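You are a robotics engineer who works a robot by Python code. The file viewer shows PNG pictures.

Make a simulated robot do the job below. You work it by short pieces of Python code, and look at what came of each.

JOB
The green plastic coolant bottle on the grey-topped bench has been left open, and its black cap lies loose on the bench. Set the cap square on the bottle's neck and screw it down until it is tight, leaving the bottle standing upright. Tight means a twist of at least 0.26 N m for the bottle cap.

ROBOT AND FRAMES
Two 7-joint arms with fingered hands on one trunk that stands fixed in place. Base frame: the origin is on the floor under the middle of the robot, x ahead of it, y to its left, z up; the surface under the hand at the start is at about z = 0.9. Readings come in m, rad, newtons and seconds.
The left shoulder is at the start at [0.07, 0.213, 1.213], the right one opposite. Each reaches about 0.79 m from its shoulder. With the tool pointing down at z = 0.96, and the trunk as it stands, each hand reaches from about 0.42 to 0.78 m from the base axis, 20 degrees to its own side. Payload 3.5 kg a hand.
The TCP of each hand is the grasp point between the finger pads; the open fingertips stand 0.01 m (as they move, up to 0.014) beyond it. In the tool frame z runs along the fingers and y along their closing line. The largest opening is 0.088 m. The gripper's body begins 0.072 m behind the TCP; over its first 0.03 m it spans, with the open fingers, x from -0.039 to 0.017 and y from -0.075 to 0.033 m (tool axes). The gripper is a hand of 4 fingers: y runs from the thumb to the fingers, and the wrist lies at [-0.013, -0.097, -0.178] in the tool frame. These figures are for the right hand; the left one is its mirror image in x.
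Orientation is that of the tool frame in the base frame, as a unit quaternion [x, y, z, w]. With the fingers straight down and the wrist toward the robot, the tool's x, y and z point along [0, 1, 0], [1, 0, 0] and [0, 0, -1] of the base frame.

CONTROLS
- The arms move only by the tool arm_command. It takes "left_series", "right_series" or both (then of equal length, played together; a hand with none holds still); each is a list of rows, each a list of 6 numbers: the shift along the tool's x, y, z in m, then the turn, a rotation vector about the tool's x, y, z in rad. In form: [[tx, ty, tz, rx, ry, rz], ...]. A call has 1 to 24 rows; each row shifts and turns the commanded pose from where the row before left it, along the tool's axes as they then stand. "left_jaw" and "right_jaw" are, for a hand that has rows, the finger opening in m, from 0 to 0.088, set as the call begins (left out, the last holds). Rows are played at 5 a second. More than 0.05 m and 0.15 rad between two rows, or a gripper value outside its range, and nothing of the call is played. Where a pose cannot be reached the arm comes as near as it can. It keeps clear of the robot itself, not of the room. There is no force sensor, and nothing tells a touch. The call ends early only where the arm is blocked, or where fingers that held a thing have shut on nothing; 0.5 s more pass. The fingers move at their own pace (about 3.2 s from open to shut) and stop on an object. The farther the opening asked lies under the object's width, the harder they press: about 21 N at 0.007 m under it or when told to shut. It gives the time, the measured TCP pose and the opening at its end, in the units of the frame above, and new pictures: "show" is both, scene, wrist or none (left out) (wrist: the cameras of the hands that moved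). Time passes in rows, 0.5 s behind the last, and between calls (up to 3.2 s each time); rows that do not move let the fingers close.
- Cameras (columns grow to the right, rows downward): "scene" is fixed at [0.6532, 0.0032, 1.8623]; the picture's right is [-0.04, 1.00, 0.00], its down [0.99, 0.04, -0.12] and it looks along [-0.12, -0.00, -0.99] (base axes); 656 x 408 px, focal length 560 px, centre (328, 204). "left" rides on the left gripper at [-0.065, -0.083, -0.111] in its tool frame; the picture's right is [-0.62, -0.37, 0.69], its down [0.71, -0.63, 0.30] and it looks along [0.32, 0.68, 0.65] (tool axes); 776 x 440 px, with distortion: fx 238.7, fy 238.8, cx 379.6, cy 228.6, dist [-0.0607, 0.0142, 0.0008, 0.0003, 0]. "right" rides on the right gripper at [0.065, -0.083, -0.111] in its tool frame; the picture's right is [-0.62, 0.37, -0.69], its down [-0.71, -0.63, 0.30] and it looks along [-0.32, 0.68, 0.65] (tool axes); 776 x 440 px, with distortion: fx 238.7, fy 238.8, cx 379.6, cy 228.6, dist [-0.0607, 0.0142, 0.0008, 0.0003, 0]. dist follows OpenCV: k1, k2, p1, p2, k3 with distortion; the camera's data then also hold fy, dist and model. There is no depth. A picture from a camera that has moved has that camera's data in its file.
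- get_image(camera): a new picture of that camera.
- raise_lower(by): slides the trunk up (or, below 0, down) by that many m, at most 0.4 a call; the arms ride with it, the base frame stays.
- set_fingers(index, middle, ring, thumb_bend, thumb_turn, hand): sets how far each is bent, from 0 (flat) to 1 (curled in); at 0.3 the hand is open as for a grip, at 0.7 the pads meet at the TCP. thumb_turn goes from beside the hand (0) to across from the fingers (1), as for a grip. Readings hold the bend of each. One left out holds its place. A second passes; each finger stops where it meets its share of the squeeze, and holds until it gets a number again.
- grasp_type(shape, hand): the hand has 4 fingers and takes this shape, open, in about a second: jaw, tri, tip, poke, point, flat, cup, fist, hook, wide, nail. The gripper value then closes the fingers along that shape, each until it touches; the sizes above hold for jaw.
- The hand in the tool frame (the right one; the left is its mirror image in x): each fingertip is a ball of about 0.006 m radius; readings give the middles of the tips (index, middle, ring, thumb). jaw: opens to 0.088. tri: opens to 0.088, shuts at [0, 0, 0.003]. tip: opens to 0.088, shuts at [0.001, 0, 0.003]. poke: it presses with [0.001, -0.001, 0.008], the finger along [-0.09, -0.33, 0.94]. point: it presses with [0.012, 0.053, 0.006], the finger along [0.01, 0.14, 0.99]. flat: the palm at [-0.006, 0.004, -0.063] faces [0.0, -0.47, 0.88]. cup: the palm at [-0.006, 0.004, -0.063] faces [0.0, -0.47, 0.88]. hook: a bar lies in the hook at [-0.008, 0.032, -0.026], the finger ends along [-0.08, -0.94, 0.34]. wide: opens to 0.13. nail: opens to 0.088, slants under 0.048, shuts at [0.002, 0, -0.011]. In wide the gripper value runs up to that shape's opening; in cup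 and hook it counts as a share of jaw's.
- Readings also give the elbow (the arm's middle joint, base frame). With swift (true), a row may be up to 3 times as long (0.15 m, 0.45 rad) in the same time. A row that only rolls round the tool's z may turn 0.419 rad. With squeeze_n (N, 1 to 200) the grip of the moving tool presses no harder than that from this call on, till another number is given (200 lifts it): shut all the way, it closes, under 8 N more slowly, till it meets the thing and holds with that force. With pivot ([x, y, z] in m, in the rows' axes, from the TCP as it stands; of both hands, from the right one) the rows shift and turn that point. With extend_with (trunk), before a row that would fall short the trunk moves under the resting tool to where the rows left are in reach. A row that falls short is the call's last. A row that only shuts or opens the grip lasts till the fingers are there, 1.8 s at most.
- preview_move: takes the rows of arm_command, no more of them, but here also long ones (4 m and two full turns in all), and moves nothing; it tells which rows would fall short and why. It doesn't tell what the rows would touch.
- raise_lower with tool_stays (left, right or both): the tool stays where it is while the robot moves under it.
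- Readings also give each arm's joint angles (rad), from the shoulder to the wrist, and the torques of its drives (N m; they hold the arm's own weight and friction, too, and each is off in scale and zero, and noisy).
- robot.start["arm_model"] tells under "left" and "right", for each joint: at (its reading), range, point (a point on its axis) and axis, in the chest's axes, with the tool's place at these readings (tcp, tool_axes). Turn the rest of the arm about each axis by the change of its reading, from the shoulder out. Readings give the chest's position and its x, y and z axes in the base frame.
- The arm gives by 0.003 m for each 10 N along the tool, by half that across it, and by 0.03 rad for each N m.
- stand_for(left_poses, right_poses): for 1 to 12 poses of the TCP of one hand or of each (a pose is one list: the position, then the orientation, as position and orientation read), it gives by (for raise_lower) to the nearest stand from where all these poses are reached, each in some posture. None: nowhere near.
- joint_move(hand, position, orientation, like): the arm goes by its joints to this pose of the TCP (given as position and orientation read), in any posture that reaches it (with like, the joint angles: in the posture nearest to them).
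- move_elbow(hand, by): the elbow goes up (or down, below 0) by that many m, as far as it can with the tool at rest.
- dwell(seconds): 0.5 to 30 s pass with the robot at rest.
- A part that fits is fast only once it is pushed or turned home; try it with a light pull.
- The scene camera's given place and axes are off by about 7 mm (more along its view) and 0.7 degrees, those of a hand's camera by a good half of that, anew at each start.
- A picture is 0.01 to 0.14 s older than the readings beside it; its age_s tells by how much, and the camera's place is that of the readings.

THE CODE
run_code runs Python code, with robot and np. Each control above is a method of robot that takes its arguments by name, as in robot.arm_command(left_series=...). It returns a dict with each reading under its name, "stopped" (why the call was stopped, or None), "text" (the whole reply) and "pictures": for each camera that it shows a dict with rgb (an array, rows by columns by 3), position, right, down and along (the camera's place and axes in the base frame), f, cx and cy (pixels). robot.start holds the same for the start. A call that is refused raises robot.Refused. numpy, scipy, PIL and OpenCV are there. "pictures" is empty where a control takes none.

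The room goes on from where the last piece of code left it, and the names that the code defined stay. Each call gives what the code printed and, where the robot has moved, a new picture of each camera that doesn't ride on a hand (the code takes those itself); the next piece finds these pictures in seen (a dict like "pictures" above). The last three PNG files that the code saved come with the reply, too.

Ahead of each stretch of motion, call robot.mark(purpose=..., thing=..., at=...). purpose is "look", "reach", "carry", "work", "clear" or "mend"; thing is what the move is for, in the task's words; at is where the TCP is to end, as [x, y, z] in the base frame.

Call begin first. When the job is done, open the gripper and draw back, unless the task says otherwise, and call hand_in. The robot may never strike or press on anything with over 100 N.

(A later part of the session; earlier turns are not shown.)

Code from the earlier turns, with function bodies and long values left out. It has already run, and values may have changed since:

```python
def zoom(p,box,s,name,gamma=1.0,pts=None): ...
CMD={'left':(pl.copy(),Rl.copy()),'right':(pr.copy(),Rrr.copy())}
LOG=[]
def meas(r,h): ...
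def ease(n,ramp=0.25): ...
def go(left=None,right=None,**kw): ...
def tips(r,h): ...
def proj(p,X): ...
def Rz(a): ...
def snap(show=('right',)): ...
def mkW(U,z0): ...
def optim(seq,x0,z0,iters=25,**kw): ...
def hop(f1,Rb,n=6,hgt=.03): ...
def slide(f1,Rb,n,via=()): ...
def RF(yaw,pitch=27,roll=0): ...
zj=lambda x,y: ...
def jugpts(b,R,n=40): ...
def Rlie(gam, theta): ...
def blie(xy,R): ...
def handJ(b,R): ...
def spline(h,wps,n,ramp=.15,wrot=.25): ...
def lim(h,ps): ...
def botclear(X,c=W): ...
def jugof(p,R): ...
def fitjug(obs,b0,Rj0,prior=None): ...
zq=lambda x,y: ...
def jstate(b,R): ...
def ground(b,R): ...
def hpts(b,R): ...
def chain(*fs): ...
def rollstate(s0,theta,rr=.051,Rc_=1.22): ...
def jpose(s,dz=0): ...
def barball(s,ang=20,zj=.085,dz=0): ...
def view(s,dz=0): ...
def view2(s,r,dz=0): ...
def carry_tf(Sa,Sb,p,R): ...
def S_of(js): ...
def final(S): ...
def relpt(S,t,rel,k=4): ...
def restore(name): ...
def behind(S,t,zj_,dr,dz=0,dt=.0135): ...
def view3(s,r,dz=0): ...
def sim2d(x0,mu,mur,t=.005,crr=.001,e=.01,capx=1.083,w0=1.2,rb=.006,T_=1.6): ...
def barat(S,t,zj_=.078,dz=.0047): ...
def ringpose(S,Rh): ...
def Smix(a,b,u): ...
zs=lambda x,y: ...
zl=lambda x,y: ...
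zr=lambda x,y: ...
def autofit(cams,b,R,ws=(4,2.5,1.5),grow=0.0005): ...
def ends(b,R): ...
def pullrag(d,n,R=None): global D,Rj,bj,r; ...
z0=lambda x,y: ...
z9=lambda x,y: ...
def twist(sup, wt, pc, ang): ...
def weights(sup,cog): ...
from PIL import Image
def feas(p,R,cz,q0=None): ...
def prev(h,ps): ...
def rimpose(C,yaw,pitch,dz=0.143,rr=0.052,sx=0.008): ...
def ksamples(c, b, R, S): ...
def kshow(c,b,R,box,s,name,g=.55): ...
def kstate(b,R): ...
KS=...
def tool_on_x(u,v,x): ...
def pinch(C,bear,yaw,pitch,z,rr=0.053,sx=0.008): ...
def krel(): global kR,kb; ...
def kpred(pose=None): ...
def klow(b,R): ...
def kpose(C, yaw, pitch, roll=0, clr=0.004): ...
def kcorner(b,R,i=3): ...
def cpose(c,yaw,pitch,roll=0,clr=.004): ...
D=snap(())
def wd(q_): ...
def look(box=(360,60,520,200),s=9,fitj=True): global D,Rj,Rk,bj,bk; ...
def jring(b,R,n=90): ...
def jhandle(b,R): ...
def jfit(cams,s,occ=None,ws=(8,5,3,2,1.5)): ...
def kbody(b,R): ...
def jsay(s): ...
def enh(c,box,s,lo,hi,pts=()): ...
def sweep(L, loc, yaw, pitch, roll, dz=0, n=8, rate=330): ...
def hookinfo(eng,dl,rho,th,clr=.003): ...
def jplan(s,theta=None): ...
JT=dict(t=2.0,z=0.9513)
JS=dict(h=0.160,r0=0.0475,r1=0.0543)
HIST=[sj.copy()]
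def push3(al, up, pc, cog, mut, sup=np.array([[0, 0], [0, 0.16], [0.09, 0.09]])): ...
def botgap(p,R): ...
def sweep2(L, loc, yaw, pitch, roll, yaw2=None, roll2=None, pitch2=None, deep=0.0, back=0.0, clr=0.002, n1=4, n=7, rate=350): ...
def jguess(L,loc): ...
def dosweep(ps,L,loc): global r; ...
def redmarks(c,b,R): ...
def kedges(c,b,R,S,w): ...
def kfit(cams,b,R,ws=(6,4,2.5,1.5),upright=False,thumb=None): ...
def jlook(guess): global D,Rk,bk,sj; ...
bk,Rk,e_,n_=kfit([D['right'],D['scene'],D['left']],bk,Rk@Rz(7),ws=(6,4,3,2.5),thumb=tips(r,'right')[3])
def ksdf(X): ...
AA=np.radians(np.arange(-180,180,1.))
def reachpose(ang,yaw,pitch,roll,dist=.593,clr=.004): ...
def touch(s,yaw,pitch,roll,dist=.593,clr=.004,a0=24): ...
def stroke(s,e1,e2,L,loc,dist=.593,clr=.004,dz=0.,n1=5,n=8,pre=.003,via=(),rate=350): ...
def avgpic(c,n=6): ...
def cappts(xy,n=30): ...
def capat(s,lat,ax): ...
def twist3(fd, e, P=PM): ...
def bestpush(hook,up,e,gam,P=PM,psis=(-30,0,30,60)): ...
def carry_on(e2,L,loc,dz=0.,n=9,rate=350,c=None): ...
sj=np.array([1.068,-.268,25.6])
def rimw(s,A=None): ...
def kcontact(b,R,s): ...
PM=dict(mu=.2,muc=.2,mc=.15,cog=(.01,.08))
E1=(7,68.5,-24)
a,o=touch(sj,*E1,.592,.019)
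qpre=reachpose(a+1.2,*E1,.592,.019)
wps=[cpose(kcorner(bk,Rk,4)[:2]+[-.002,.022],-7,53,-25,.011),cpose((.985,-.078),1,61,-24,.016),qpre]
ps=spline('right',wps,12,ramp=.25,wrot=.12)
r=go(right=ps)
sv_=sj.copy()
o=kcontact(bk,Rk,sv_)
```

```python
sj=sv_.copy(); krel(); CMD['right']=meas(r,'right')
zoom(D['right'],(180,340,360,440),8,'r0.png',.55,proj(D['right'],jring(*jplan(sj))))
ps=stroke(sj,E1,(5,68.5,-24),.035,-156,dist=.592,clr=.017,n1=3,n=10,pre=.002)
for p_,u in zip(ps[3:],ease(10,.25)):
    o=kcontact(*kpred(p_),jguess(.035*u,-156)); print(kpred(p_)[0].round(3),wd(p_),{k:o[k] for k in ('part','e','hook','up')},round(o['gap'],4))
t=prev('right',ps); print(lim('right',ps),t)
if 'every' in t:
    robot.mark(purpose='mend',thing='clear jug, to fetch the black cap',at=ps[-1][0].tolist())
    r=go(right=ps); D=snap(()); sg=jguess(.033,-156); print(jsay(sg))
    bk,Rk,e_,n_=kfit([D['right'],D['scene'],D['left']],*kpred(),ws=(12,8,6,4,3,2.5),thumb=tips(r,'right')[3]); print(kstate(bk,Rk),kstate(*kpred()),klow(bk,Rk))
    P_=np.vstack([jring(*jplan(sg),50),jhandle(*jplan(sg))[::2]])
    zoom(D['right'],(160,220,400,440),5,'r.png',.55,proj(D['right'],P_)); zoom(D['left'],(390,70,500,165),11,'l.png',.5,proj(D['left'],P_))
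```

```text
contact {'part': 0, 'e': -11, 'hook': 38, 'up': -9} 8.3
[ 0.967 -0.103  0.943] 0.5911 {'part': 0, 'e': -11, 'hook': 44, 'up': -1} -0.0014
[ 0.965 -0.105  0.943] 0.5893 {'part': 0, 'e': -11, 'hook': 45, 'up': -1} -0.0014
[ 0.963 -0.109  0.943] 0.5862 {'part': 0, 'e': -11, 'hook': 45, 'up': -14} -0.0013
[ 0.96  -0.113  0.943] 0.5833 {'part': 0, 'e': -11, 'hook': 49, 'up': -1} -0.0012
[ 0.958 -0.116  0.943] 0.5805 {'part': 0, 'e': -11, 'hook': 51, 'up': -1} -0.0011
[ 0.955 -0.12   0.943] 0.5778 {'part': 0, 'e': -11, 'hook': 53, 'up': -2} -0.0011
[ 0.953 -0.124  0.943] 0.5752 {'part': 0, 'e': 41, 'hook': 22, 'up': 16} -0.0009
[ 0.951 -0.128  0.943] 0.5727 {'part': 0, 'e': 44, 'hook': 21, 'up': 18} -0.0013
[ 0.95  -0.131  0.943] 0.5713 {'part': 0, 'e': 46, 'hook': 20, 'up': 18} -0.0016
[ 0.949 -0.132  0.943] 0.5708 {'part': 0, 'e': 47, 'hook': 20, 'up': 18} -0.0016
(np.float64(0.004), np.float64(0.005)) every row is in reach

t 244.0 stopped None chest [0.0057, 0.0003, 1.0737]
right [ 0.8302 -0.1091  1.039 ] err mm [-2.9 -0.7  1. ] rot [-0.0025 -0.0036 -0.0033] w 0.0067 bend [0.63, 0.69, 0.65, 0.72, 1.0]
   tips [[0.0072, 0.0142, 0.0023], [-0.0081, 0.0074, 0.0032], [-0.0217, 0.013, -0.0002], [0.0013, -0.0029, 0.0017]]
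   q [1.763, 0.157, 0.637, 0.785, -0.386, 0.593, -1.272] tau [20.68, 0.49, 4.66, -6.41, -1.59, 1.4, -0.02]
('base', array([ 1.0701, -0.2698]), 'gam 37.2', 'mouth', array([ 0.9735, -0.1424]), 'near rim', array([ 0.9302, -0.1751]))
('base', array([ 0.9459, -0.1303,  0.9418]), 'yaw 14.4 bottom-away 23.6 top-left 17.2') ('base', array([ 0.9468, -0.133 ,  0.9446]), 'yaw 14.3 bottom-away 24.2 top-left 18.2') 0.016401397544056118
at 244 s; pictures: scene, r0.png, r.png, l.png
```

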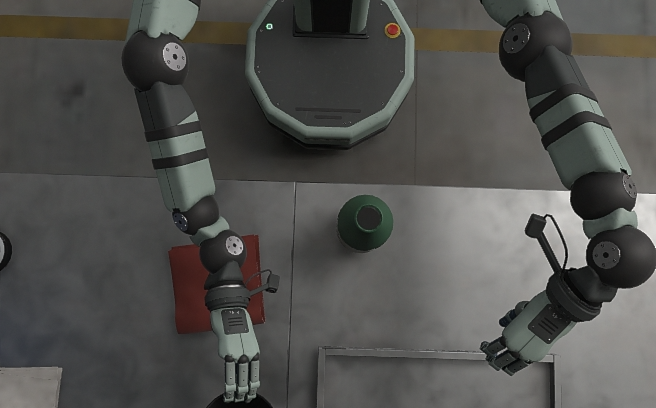

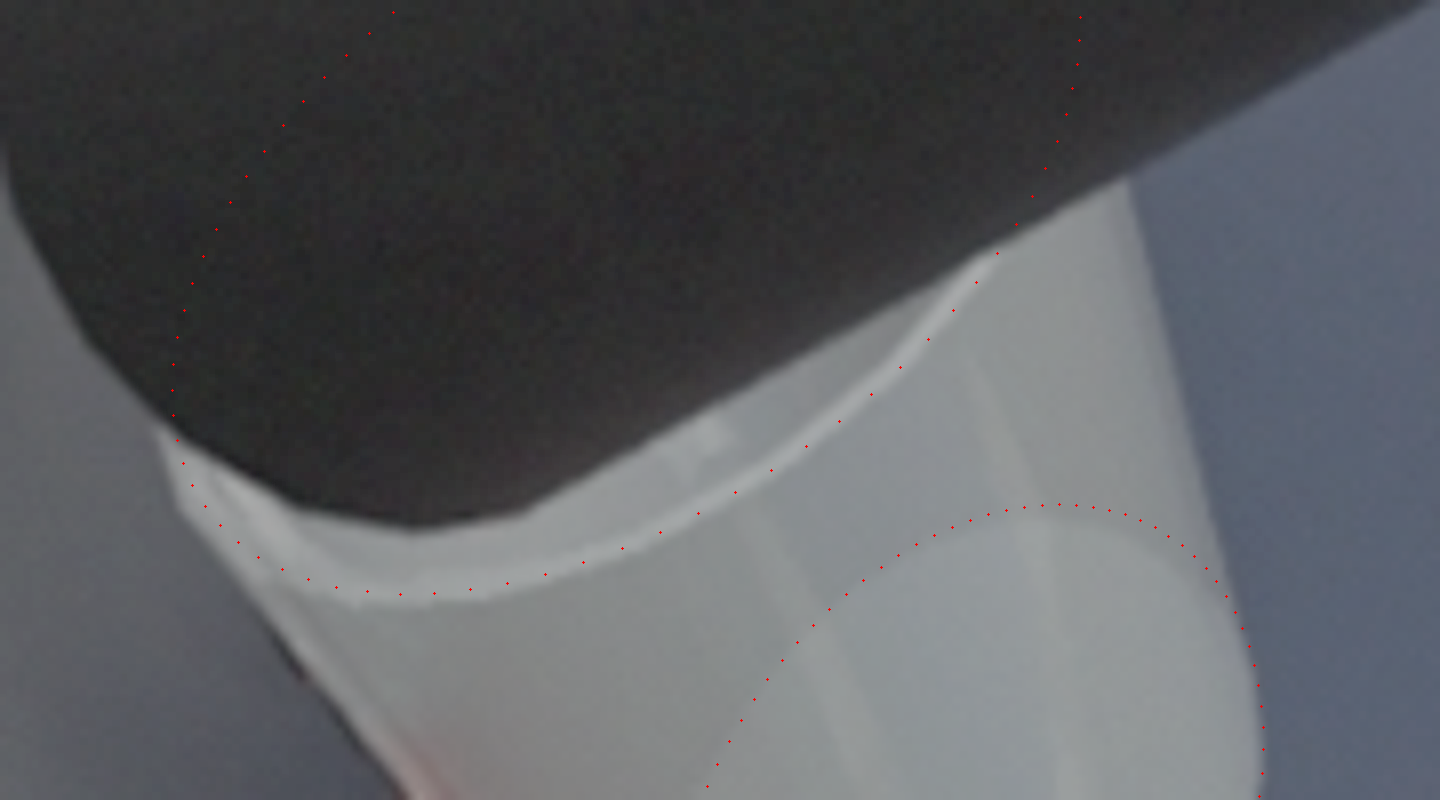

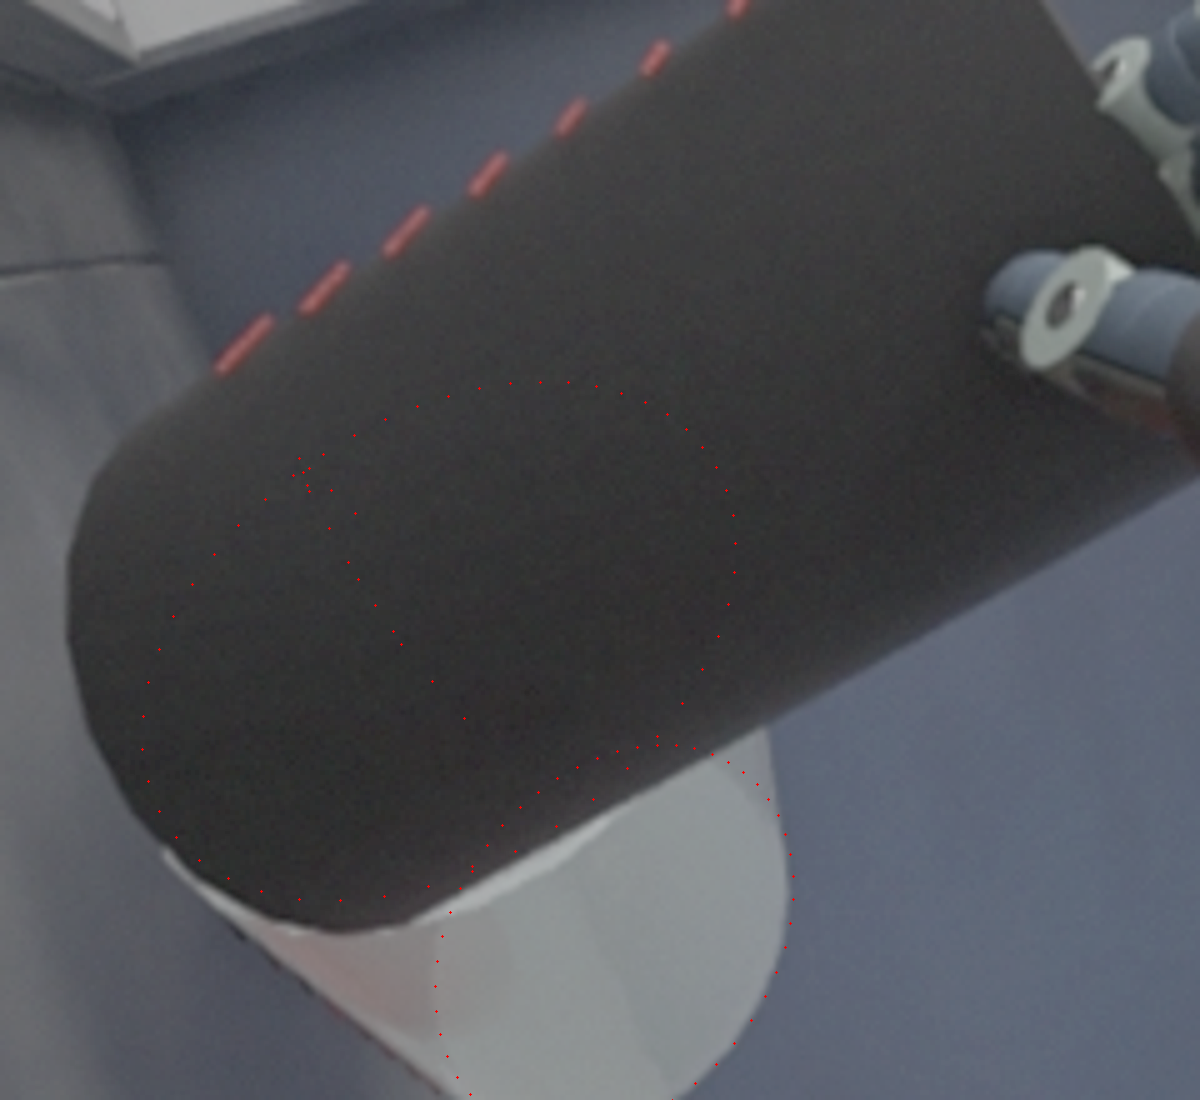

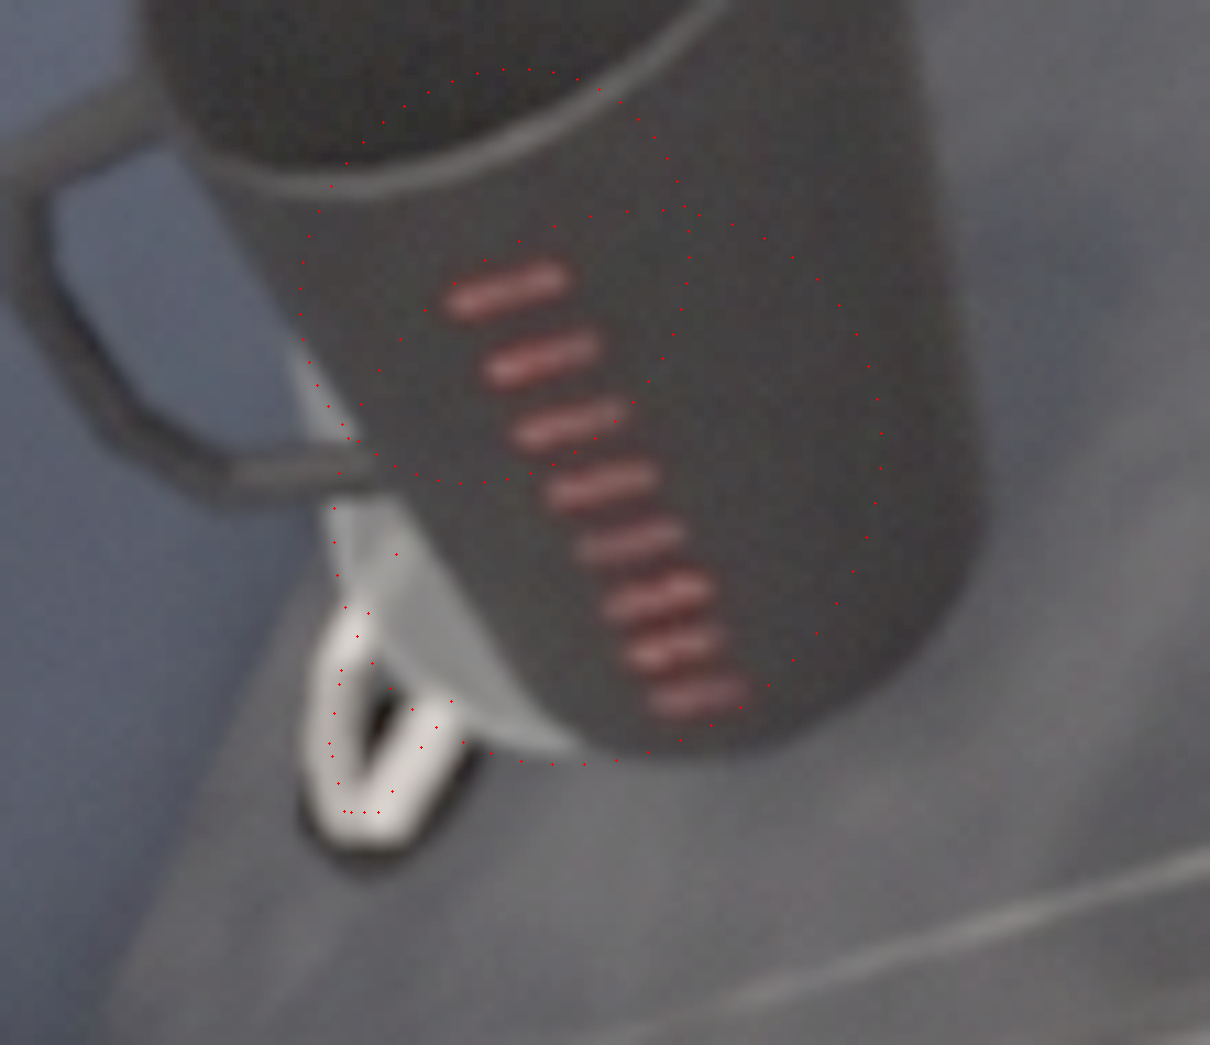

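```python
krel(); CMD['right']=meas(r,'right')
sj=np.array([1.070,-.2698,38.4]); print(kcontact(bk,Rk,sj))
cl=avgpic('left')
ims=[enh(cl,(405,120,445,160),22,20,90,[((255,0,0),proj(cl,cappts((1.085,-.150))))]),enh(cl,(405,120,445,160),22,20,90,[((0,200,0),proj(cl,cappts((1.089,-.153))))])]
Image.fromarray(np.hstack(ims)).save('a.png')
zoom(D['right'],(160,320,360,440),8,'r.png',.55,proj(D['right'],jring(*jplan(sj))))
for s_ in (sj,[1.071,-.27,50],[1.071,-.27,62]):
  print(jsay(s_))
  for pit,yw in ((66,5),(66,15),(60,15),(66,25),(60,25)):
    row=[]
    for dist in (.58,.57,.56,.55,.54,.53,.52):
        a,o=touch(s_,yw,pit,-24,dist,.014,a0=14); row.append('p%d e%3d h%3d u%3d'%(o['part'],o['e'],o['hook'],o['up']) if a>-14 else '       -        ')
    print(pit,yw,' | '.join(row))
```

```text
{'gap': np.float64(0.0008852447130894767), 'part': 0, 'e': -12, 'hook': 50, 'up': -10, 'pt': array([ 0.9302, -0.1774,  0.9431]), 'local': array([-0.0239, -0.0435, -0.0005])}
('base', array([ 1.07  , -0.2698]), 'gam 38.4', 'mouth', array([ 0.9707, -0.1445]), 'near rim', array([ 0.9281, -0.1782]))
66 5 p0 e 65 h 11 u 20 | p0 e-14 h 47 u-12 | p0 e -9 h 36 u -7 | p0 e -4 h 25 u -3 | p0 e  0 h 13 u -2 | p0 e  3 h  0 u -2 | p0 e  5 h-14 u -3
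66 15 p0 e 55 h 13 u 16 | p0 e-16 h 42 u-13 | p0 e-11 h 31 u -8 | p0 e -6 h 20 u -4 | p0 e -2 h  7 u -2 | p0 e  3 h -9 u -2 | p0 e  6 h-31 u -5
60 15 p0 e-19 h 45 u-15 | p0 e-14 h 35 u-10 | p0 e-10 h 25 u -6 | p0 e -7 h 13 u -3 | p0 e -4 h  1 u -2 | p0 e -2 h-15 u -2 |        -        
66 25 p0 e-14 h 28 u -8 | p0 e -9 h 16 u -5 | p0 e -3 h  1 u -2 | p0 e  3 h-20 u -3 |        -         |        -         |        -        
60 25 p0 e-14 h 26 u -9 | p0 e-10 h 15 u -4 | p0 e -6 h  1 u -2 | p0 e -3 h-17 u -1 |        -         |        -         |        -        
('base', array([ 1.071, -0.27 ]), 'gam 50.0', 'mouth', array([ 0.9485, -0.1672]), 'near rim', array([ 0.9136, -0.2088]))
66 5 p0 e174 h -3 u -2 | p0 e174 h-19 u  0 | p0 e 88 h  1 u 24 | p0 e 63 h 13 u 22 | p0 e -8 h 45 u -7 | p0 e -3 h 33 u -4 | p0 e  1 h 21 u -2
66 15 p0 e176 h -5 u -2 | p0 e174 h-30 u  1 | p0 e 66 h 10 u 21 | p0 e-13 h 46 u-11 | p0 e -8 h 35 u -6 | p0 e -3 h 23 u -3 | p0 e  2 h  8 u -2
60 15 p0 e-179 h-14 u -2 | p0 e 88 h  1 u 20 | p0 e 63 h 11 u 18 | p0 e-12 h 41 u-10 | p0 e -9 h 30 u -6 | p0 e -5 h 18 u -3 | p0 e -2 h  3 u -2
66 25 p0 e 52 h 15 u 16 | p0 e-14 h 39 u-11 | p0 e -9 h 27 u -6 | p0 e -3 h 12 u -3 | p0 e  4 h-15 u -3 |        -         |        -        
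60 25 p0 e 58 h 11 u 16 | p0 e-15 h 39 u-11 | p0 e-11 h 27 u -6 | p0 e -7 h 13 u -3 | p0 e -2 h -7 u -2 |        -         |        -        
('base', array([ 1.071, -0.27 ]), 'gam 62.0', 'mouth', array([ 0.9298, -0.1949]), 'near rim', array([ 0.9043, -0.2429]))
66 5 p0 e-176 h 50 u  2 | p0 e-180 h 36 u -1 | p0 e177 h 23 u -3 | p0 e175 h 10 u -3 | p0 e174 h -6 u -1 | p5 e131 h 23 u-26 | p5 e122 h 20 u-30
66 15 p0 e-172 h 52 u  5 | p0 e-177 h 36 u  0 | p0 e179 h 20 u -2 | p0 e175 h  4 u -2 | p0 e-11 h 54 u-11 | p0 e -6 h 42 u -6 | p0 e -1 h 28 u -2
60 15 p0 e-172 h 43 u  4 | p0 e-175 h 28 u  0 | p0 e-178 h 14 u -1 | p0 e-179 h -5 u -2 | p5 e136 h 23 u-22 | p5 e128 h 21 u-26 | p0 e -4 h 25 u -4
66 25 p0 e-179 h 20 u -1 | p0 e176 h -1 u -2 | p0 e-10 h 41 u -8 | p0 e -4 h 26 u -3 |        -         |        -         |        -        
60 25 p0 e-175 h 20 u  0 | p0 e-178 h -1 u -2 | p0 e-12 h 43 u-10 | p0 e -8 h 29 u -5 | p0 e -3 h  9 u -3 |        -         |        -
at 244 s; pictures: a.png, r.png
```

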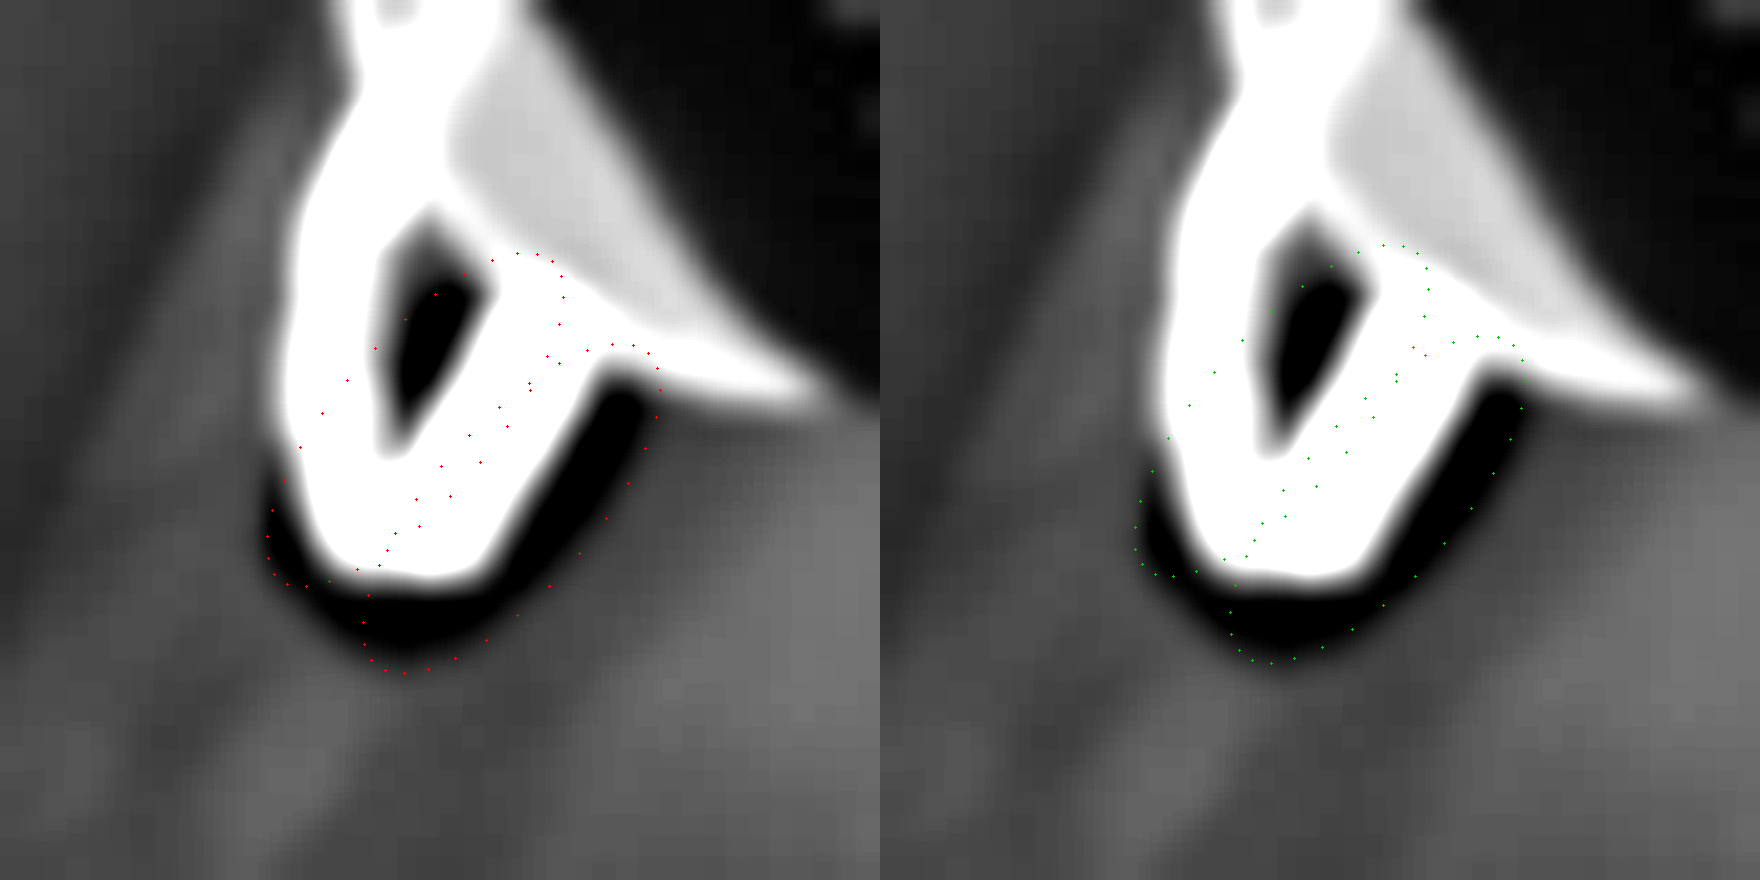

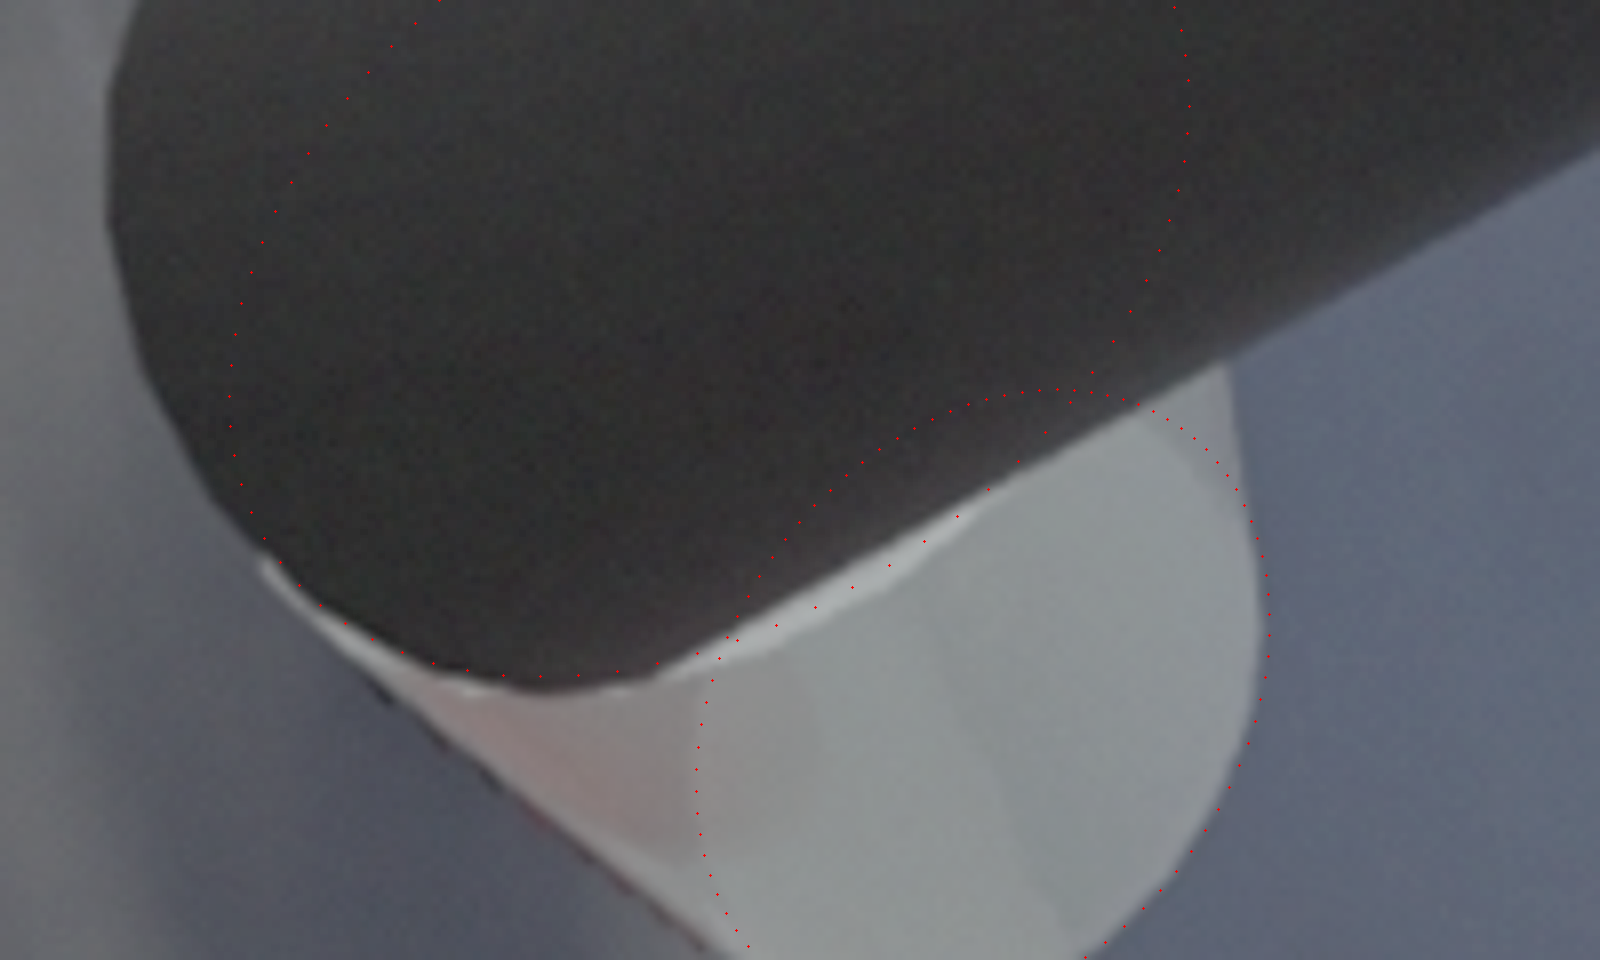

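```python
CAPXY=np.array([1.087,-.152]); sj=np.array([1.070,-.2698,38.6])
o=kcontact(bk,Rk,sj); p0,Ra=CMD['right']; c=o['pt']; tp=Ra.T@(c-p0); B_=np.r_[sj[:2],0]; ps=[]; DG=29
for u in ease(18,.2):
    R=Rz(DG*u*.72)@Ra; q_=(B_+Rz(DG*u)@(c-B_)*[1-.012*u,1-.012*u,1]-R@tp,R); ps.append(q_)
    s_=sj+[0,0,DG*u]; o=kcontact(*kpred(q_),s_); d_=ksdf((rimw(s_)-kpred(q_)[0])@kpred(q_)[1]); print(round(s_[2]),kpred(q_)[0].round(3),wd(q_),{k:o[k] for k in ('part','e','hook','up')},round(o['gap'],4),'upper',round(d_[0][(AA>.4)&(AA<2)].min()-.001,4),'far',round(d_[0][np.abs(AA)>2].min(),4),'handle',round(d_[1:].min(),4))
t=prev('right',ps); print(lim('right',ps),t)
```

```text
39 [ 0.945 -0.131  0.942] 0.5672 {'part': 0, 'e': 47, 'hook': 20, 'up': 18} 0.0014 upper 0.0014 far 0.0183 handle 0.0197
40 [ 0.943 -0.133  0.942] 0.5651 {'part': 0, 'e': 48, 'hook': 19, 'up': 18} 0.0013 upper 0.0013 far 0.0181 handle 0.0193
41 [ 0.941 -0.136  0.942] 0.5618 {'part': 0, 'e': 48, 'hook': 19, 'up': 19} 0.0011 upper 0.0011 far 0.0177 handle 0.0187
43 [ 0.937 -0.141  0.942] 0.5577 {'part': 0, 'e': 49, 'hook': 19, 'up': 19} 0.0009 upper 0.0009 far 0.0171 handle 0.0178
45 [ 0.933 -0.146  0.942] 0.5542 {'part': 0, 'e': 50, 'hook': 18, 'up': 19} 0.0006 upper 0.0006 far 0.0165 handle 0.0169
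47 [ 0.929 -0.151  0.942] 0.5513 {'part': 0, 'e': 52, 'hook': 18, 'up': 20} 0.0003 upper 0.0003 far 0.0159 handle 0.0161
49 [ 0.926 -0.156  0.942] 0.5492 {'part': 0, 'e': 53, 'hook': 18, 'up': 20} 0.0001 upper 0.0001 far 0.0154 handle 0.0152
51 [ 0.922 -0.161  0.942] 0.5477 {'part': 0, 'e': 54, 'hook': 17, 'up': 20} -0.0002 upper -0.0002 far 0.0148 handle 0.0143
53 [ 0.919 -0.167  0.942] 0.5469 {'part': 0, 'e': 55, 'hook': 17, 'up': 21} -0.0005 upper -0.0005 far 0.0142 handle 0.0134
55 [ 0.916 -0.172  0.942] 0.5468 {'part': 0, 'e': 56, 'hook': 16, 'up': 21} -0.0008 upper -0.0008 far 0.0136 handle 0.0126
57 [ 0.914 -0.177  0.942] 0.5474 {'part': 0, 'e': 57, 'hook': 16, 'up': 21} -0.0011 upper -0.0011 far 0.013 handle 0.0117
59 [ 0.911 -0.183  0.942] 0.5487 {'part': 0, 'e': 58, 'hook': 16, 'up': 21} -0.0014 upper -0.0014 far 0.0124 handle 0.0109
61 [ 0.909 -0.189  0.942] 0.5507 {'part': 0, 'e': 59, 'hook': 15, 'up': 22} -0.0018 upper -0.0018 far 0.0118 handle 0.01
63 [ 0.907 -0.194  0.942] 0.5534 {'part': 0, 'e': 60, 'hook': 15, 'up': 22} -0.0021 upper -0.0021 far 0.0112 handle 0.0091
65 [ 0.905 -0.2    0.942] 0.5566 {'part': 0, 'e': 61, 'hook': 14, 'up': 22} -0.0024 upper -0.0024 far 0.0106 handle 0.0083
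66 [ 0.904 -0.204  0.942] 0.5593 {'part': 0, 'e': 61, 'hook': 14, 'up': 22} -0.0026 upper -0.0026 far 0.0102 handle 0.0077
67 [ 0.903 -0.207  0.942] 0.5611 {'part': 0, 'e': 62, 'hook': 14, 'up': 23} -0.0028 upper -0.0028 far 0.01 handle 0.0074
68 [ 0.903 -0.207  0.942] 0.5617 {'part': 0, 'e': 62, 'hook': 14, 'up': 23} -0.0028 upper -0.0028 far 0.0099 handle 0.0072
(np.float64(0.009), np.float64(0.025)) every row is in reach
at 244 s; pictures: scene
```

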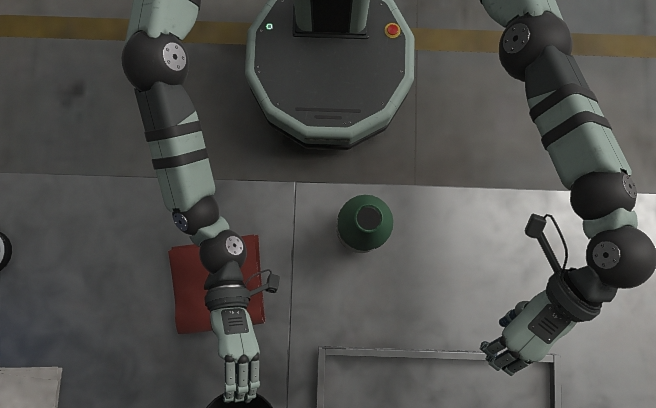

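```python
import inspect
D=snap(())
zoom(D['scene'],(0,0,656,408),2,'s.png',0.8)
zoom(D['left'],(0,0,776,440),2,'l.png',0.7)
zoom(D['right'],(0,0,776,440),2,'r.png',0.7)
print(sj,kstate(bk,Rk),CMD['right'][0])
print(JS,JT,KS.keys(),KS['H'])
```

```text
[ 1.07   -0.2698 38.6   ] ('base', array([ 0.9459, -0.1303,  0.9418]), 'yaw 14.4 bottom-away 23.6 top-left 17.2') [ 0.8302 -0.1091  1.039 ]
{'h': 0.16, 'r0': 0.0475, 'r1': 0.0543} {'t': 2.0, 'z': 0.9513} dict_keys(['h', 'r0', 'r1', 'rt', 'H']) [[0.054  0.1377]
 [0.0844 0.1331]
 [0.0954 0.1104]
 [0.0954 0.0705]
 [0.0849 0.0482]
 [0.049  0.0393]]
at 244 s; pictures: s.png, l.png, r.png
```

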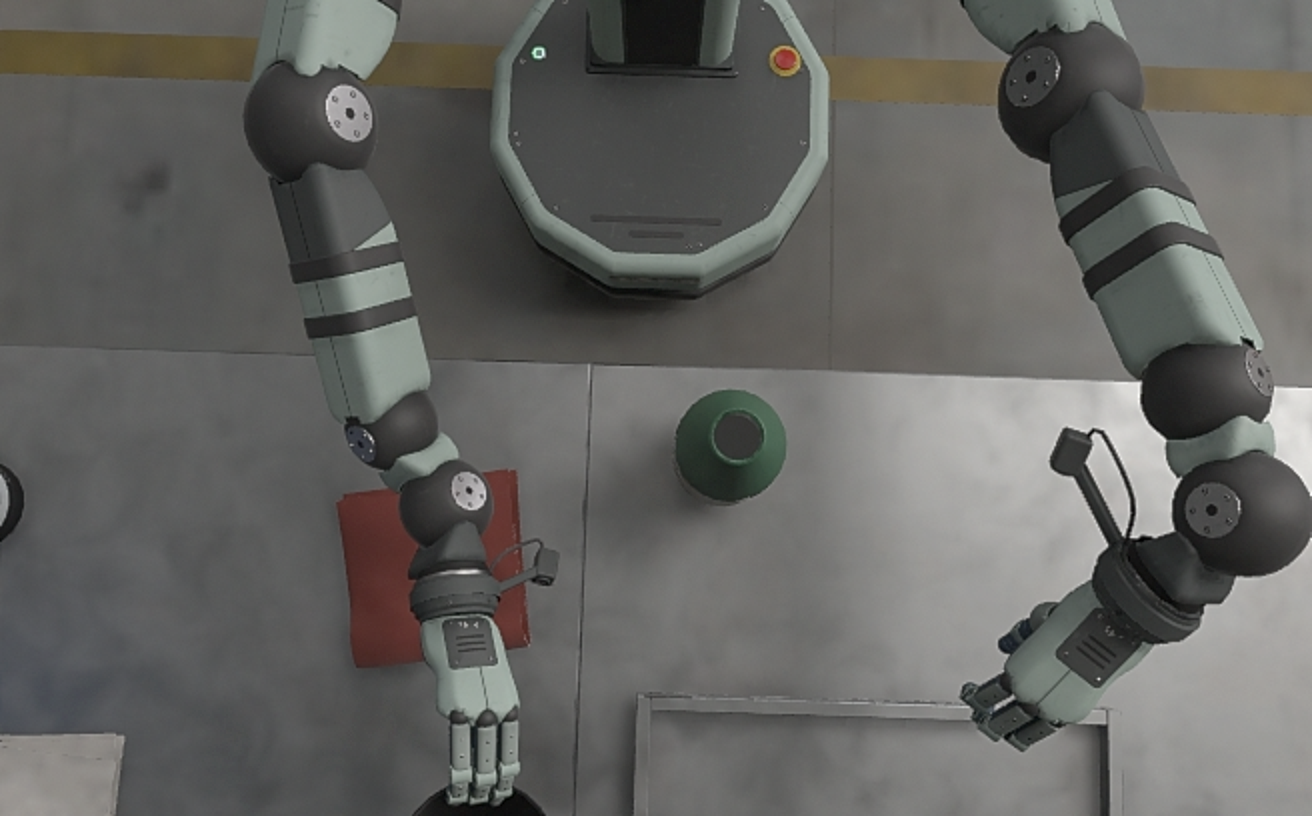

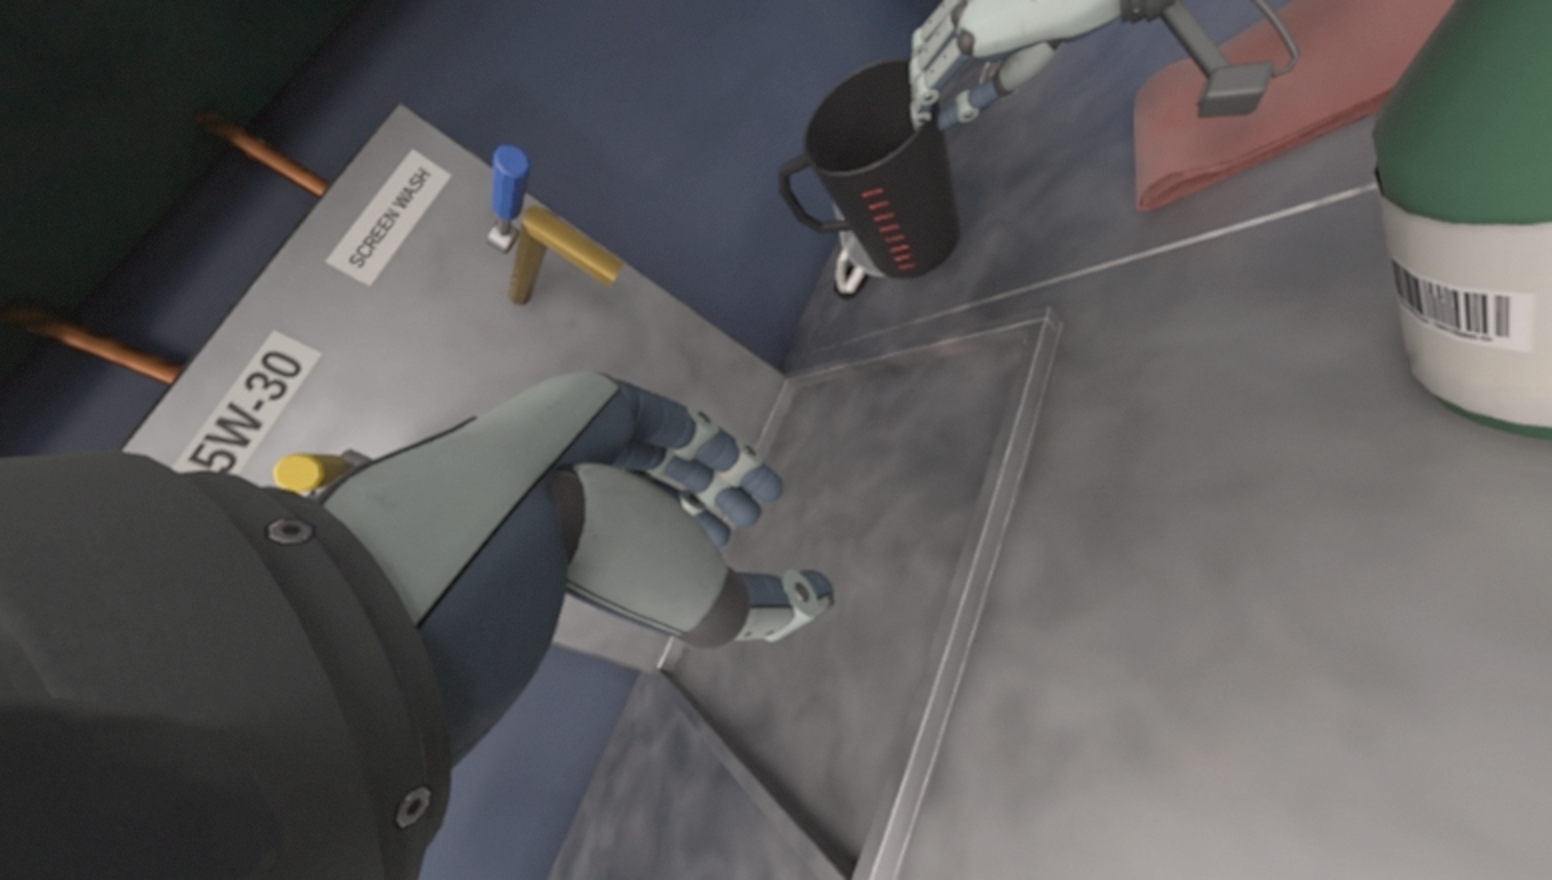

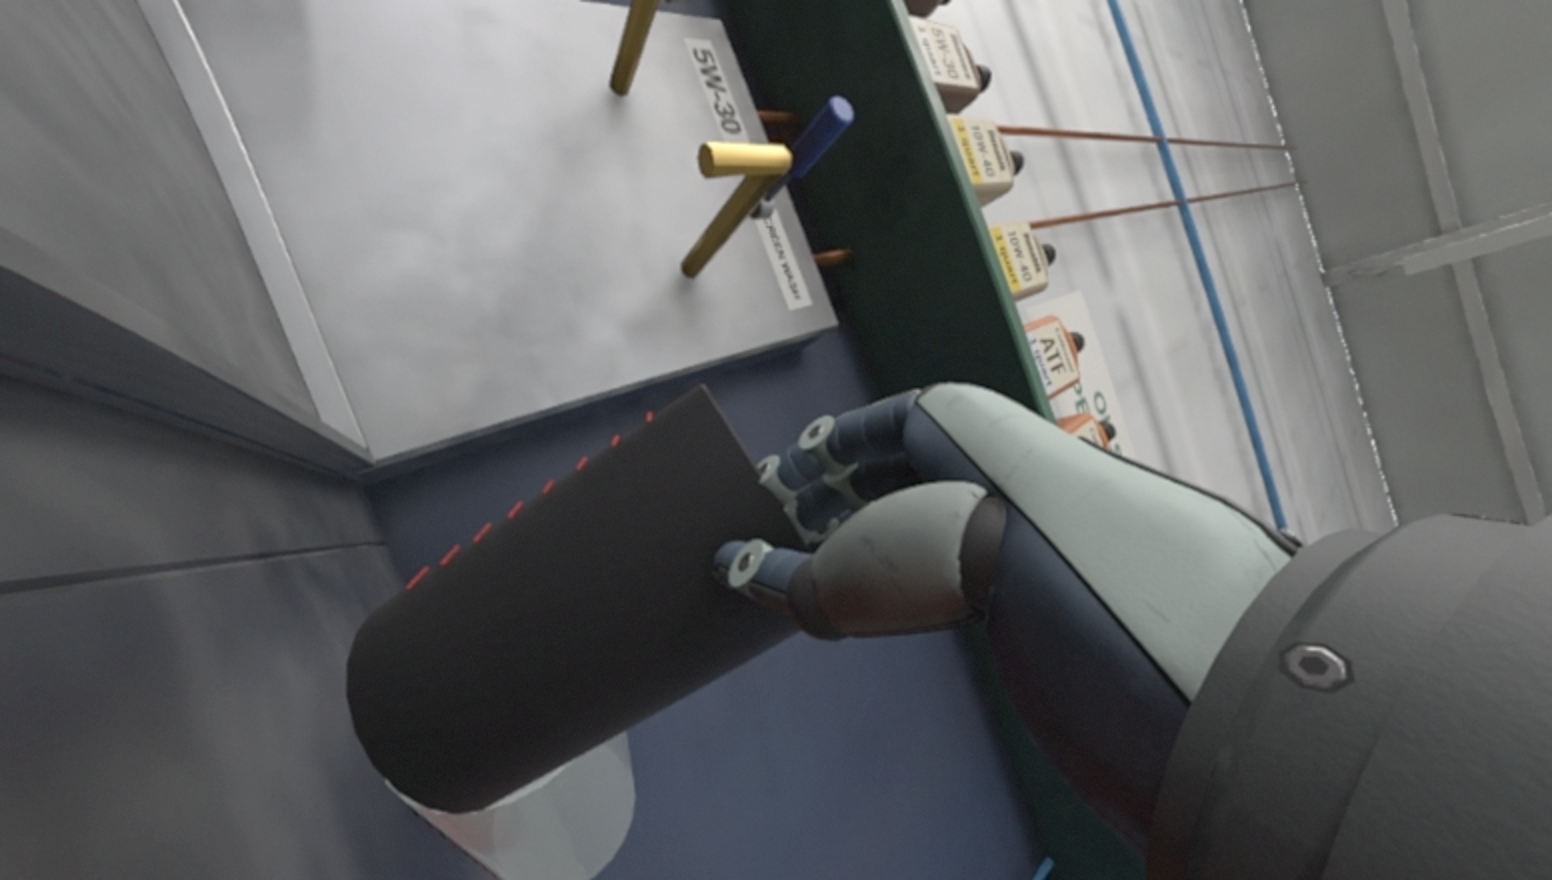

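```python
def gaps(b,R,s):
    A=np.radians(np.arange(-90,270,2.)); d=ksdf((rimw(s,A)-b)@R).min(0)-.001
    deg=np.degrees(A); out={}
    for nm,(a0,a1) in dict(near=(-60,25),top=(60,130),far=(130,270)).items():
        m=(deg>=a0)&(deg<=a1); j=d[m].argmin(); out[nm]=(round(d[m][j]*1000,1),int(deg[m][j]))
    return out
print(kcontact(bk,Rk,sj),gaps(bk,Rk,sj))
print(kstate(*kpred()),kstate(*kpred(CMD['right'])),wd(CMD['right']))
print(kcontact(*kpred(CMD['right']),sj),gaps(*kpred(CMD['right']),sj))
for i,q in enumerate(ps[::3]): print(q[0].round(4),wd(q))
print(HIST)
print(LOG[-1]['text'][:1500])
```

```text
{'gap': np.float64(0.0014194080828826496), 'part': 0, 'e': -12, 'hook': 50, 'up': -11, 'pt': array([ 0.9299, -0.1778,  0.9429]), 'local': array([-0.0243, -0.0439, -0.0006])} {'near': (np.float64(1.4), -12), 'top': (np.float64(2.3), 62), 'far': (np.float64(19.9), 130)}
('base', array([ 0.9459, -0.1303,  0.9418]), 'yaw 14.4 bottom-away 23.6 top-left 17.2') ('base', array([ 0.9459, -0.1303,  0.9418]), 'yaw 14.4 bottom-away 23.6 top-left 17.2') 0.5679
{'gap': np.float64(0.0014194080828826292), 'part': 0, 'e': -12, 'hook': 50, 'up': -11, 'pt': array([ 0.9299, -0.1778,  0.9429]), 'local': array([-0.0243, -0.0439, -0.0006])} {'near': (np.float64(1.4), -12), 'top': (np.float64(2.3), 62), 'far': (np.float64(19.9), 130)}
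[ 0.8295 -0.1101  1.039 ] 0.5672
[ 0.82   -0.1261  1.039 ] 0.5577
[ 0.8083 -0.1501  1.039 ] 0.5492
[ 0.7989 -0.175   1.039 ] 0.5468
[ 0.792  -0.2007  1.039 ] 0.5507
[ 0.7878 -0.2239  1.039 ] 0.5593
[array([ 1.046 , -0.2526,  8.5314]), array([ 1.0516, -0.2562, 12.7688]), array([ 1.0533, -0.2554, 13.6015]), array([ 1.0589, -0.2634, 18.9557]), array([ 1.0708, -0.2675, 25.9961])]
time_s: 244.0
left_position: [0.7332, 0.2413, 1.0994]
left_orientation: [0.886, 0.444, 0.058, 0.118]
left_width: 0.029
left_shape: jaw
left_bend: [0.56, 0.56, 0.57, 0.57, 1.0]
left_fingertips: [[-0.0051, 0.0208, 0.0024], [0.0089, 0.0211, 0.0037], [0.0225, 0.0207, -0.0007], [0.0005, -0.0227, 0.0039]]
left_joint angles: [1.963, 0.265, 0.597, 0.201, -0.002, -1.152, -0.866]
left_joint torques: [16.03, -1.56, 2.09, -4.64, -0.67, 0.36, 0.11]
left_elbow: [0.3474, 0.2767, 1.1618]
right_position: [0.8302, -0.1091, 1.039]
right_orientation: [0.46, 0.674, 0.289, 0.501]
right_width: 0.0067
right_shape: jaw
right_bend: [0.63, 0.69, 0.65, 0.72, 1.0]
right_fingertips: [[0.0072, 0.0142, 0.0023], [-0.0081, 0.0074, 0.0032], [-0.0217, 0.013, -0.0002], [0.0013, -0.0029, 0.0017]]
right_joint angles: [1.763, 0.157, 0.637, 0.785, -0.386, 0.593, -1.272]
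right_joint torques: [20.68, 0.49, 4.66, -6.41, -1.59, 1.4, -0.02]
right_elbow: [0.3654, -0.2393, 1.1088]
right joints allow a turn about the tool's z of: [1.047, -1.047]
trunk travel left (down, up): [-0.636, 0.204]
chest position: [0.0057, 0.0003, 1.0737]
chest axes: [[1.0, 0.0, -0.0055], [0.0, 1.0, -0.0003], [0.0055, 0.0003, 1.0]]
at 244 s; pictures: none, as the robot has not moved
```

```python
def swing(dg,k,n=16,back=0.,dz=0.,dp=0.,dr=0.):
    p0,Ra=CMD['right']; b0,Rb=kpred(CMD['right']); piv=np.r_[sj[:2],0]; out=[];ss=[]
    for u in ease(n,.2):
        R=RF(5+k*dg*u,68.5+dp*u,-24+dr*u)@RF(5,68.5,-24).T@Ra
        b=piv+Rz(dg*u)@(b0-piv)+min(1,u*2)*(back*Rz(sj[2]+dg*u)[:,1]+[0,0,dz])
        out.append((b-R@kb,R)); ss.append(sj+[0,0,dg*u])
    return out,ss
def settle(q,s):
    s=s.copy(); s[2]-=4
    b,R=kpred(q)
    while kcontact(b,R,s)['gap']<.0014 and s[2]<90: s[2]+=.1
    return s
for k,back,dz in [(1,0,0),(.9,.002,-.003),(.8,.003,-.005),(.72,.004,-.006)]:
    ps,ss=swing(28,k,16,back,dz); print(k,back,dz,prev('right',ps)[:200],wd(ps[-1]))
    for i in (4,8,12,15):
        s_=settle(ps[i],ss[i]); o=kcontact(*kpred(ps[i]),s_); print('  ',round(s_[2],1),{k_:o[k_] for k_ in ('part','e','hook','up')},gaps(*kpred(ps[i]),s_),round(klow(*kpred(ps[i])),4))
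```

```text
1 0 0 every row is in reach
 0.5794
   46.0 {'part': 0, 'e': -12, 'hook': 50, 'up': -11} {'near': (np.float64(1.4), -12), 'top': (np.float64(2.3), 62), 'far': (np.float64(19.9), 130)} 0.0164
   54.8 {'part': 0, 'e': -12, 'hook': 50, 'up': -11} {'near': (np.float64(1.4), -12), 'top': (np.float64(2.3), 62), 'far': (np.float64(19.9), 130)} 0.0164
   63.5 {'part': 0, 'e': -12, 'hook': 50, 'up': -11} {'near': (np.float64(1.4), -12), 'top': (np.float64(2.3), 62), 'far': (np.float64(19.9), 130)} 0.0164
   66.6 {'part': 0, 'e': -12, 'hook': 50, 'up': -11} {'near': (np.float64(1.4), -12), 'top': (np.float64(2.3), 62), 'far': (np.float64(19.9), 130)} 0.0164
0.9 0.002 -0.003 every row is in reach
 0.5669
   45.9 {'part': 0, 'e': -13, 'hook': 48, 'up': -11} {'near': (np.float64(1.7), -12), 'top': (np.float64(4.0), 62), 'far': (np.float64(19.7), 130)} 0.0148
   54.5 {'part': 0, 'e': -13, 'hook': 46, 'up': -11} {'near': (np.float64(1.6), -14), 'top': (np.float64(5.5), 62), 'far': (np.float64(19.5), 130)} 0.0134
   63.2 {'part': 0, 'e': -13, 'hook': 46, 'up': -11} {'near': (np.float64(1.8), -14), 'top': (np.float64(5.6), 62), 'far': (np.float64(18.9), 130)} 0.0134
   66.2 {'part': 0, 'e': -13, 'hook': 46, 'up': -11} {'near': (np.float64(1.5), -12), 'top': (np.float64(5.6), 62), 'far': (np.float64(18.7), 130)} 0.0134
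0.8 0.003 -0.005 every row is in reach
 0.5561
   45.8 {'part': 0, 'e': -13, 'hook': 47, 'up': -11} {'near': (np.float64(1.6), -14), 'top': (np.float64(5.0), 62), 'far': (np.float64(19.3), 130)} 0.0137
   54.3 {'part': 0, 'e': -14, 'hook': 44, 'up': -11} {'near': (np.float64(1.6), -14), 'top': (np.float64(7.4), 62), 'far': (np.float64(18.5), 130)} 0.0114
   62.9 {'part': 0, 'e': -13, 'hook': 44, 'up': -11} {'near': (np.float64(1.6), -14), 'top': (np.float64(7.6), 62), 'far': (np.float64(17.3), 130)} 0.0114
   66.0 {'part': 0, 'e': -13, 'hook': 44, 'up': -11} {'near': (np.float64(1.7), -14), 'top': (np.float64(7.7), 62), 'far': (np.float64(16.8), 130)} 0.0114
0.72 0.004 -0.006 every row is in reach
 0.5479
   45.7 {'part': 0, 'e': -13, 'hook': 46, 'up': -11} {'near': (np.float64(1.7), -14), 'top': (np.float64(5.7), 62), 'far': (np.float64(19.2), 130)} 0.0132
   54.0 {'part': 0, 'e': -14, 'hook': 42, 'up': -11} {'near': (np.float64(1.5), -14), 'top': (np.float64(8.8), 62), 'far': (np.float64(18.2), 130)} 0.0104
   62.6 {'part': 0, 'e': -13, 'hook': 42, 'up': -10} {'near': (np.float64(1.7), -12), 'top': (np.float64(9.1), 62), 'far': (np.float64(16.4), 130)} 0.0104
   65.6 {'part': 0, 'e': -12, 'hook': 42, 'up': -10} {'near': (np.float64(1.5), -12), 'top': (np.float64(9.2), 62), 'far': (np.float64(15.8), 130)} 0.0104
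at 244 s; pictures: scene
```

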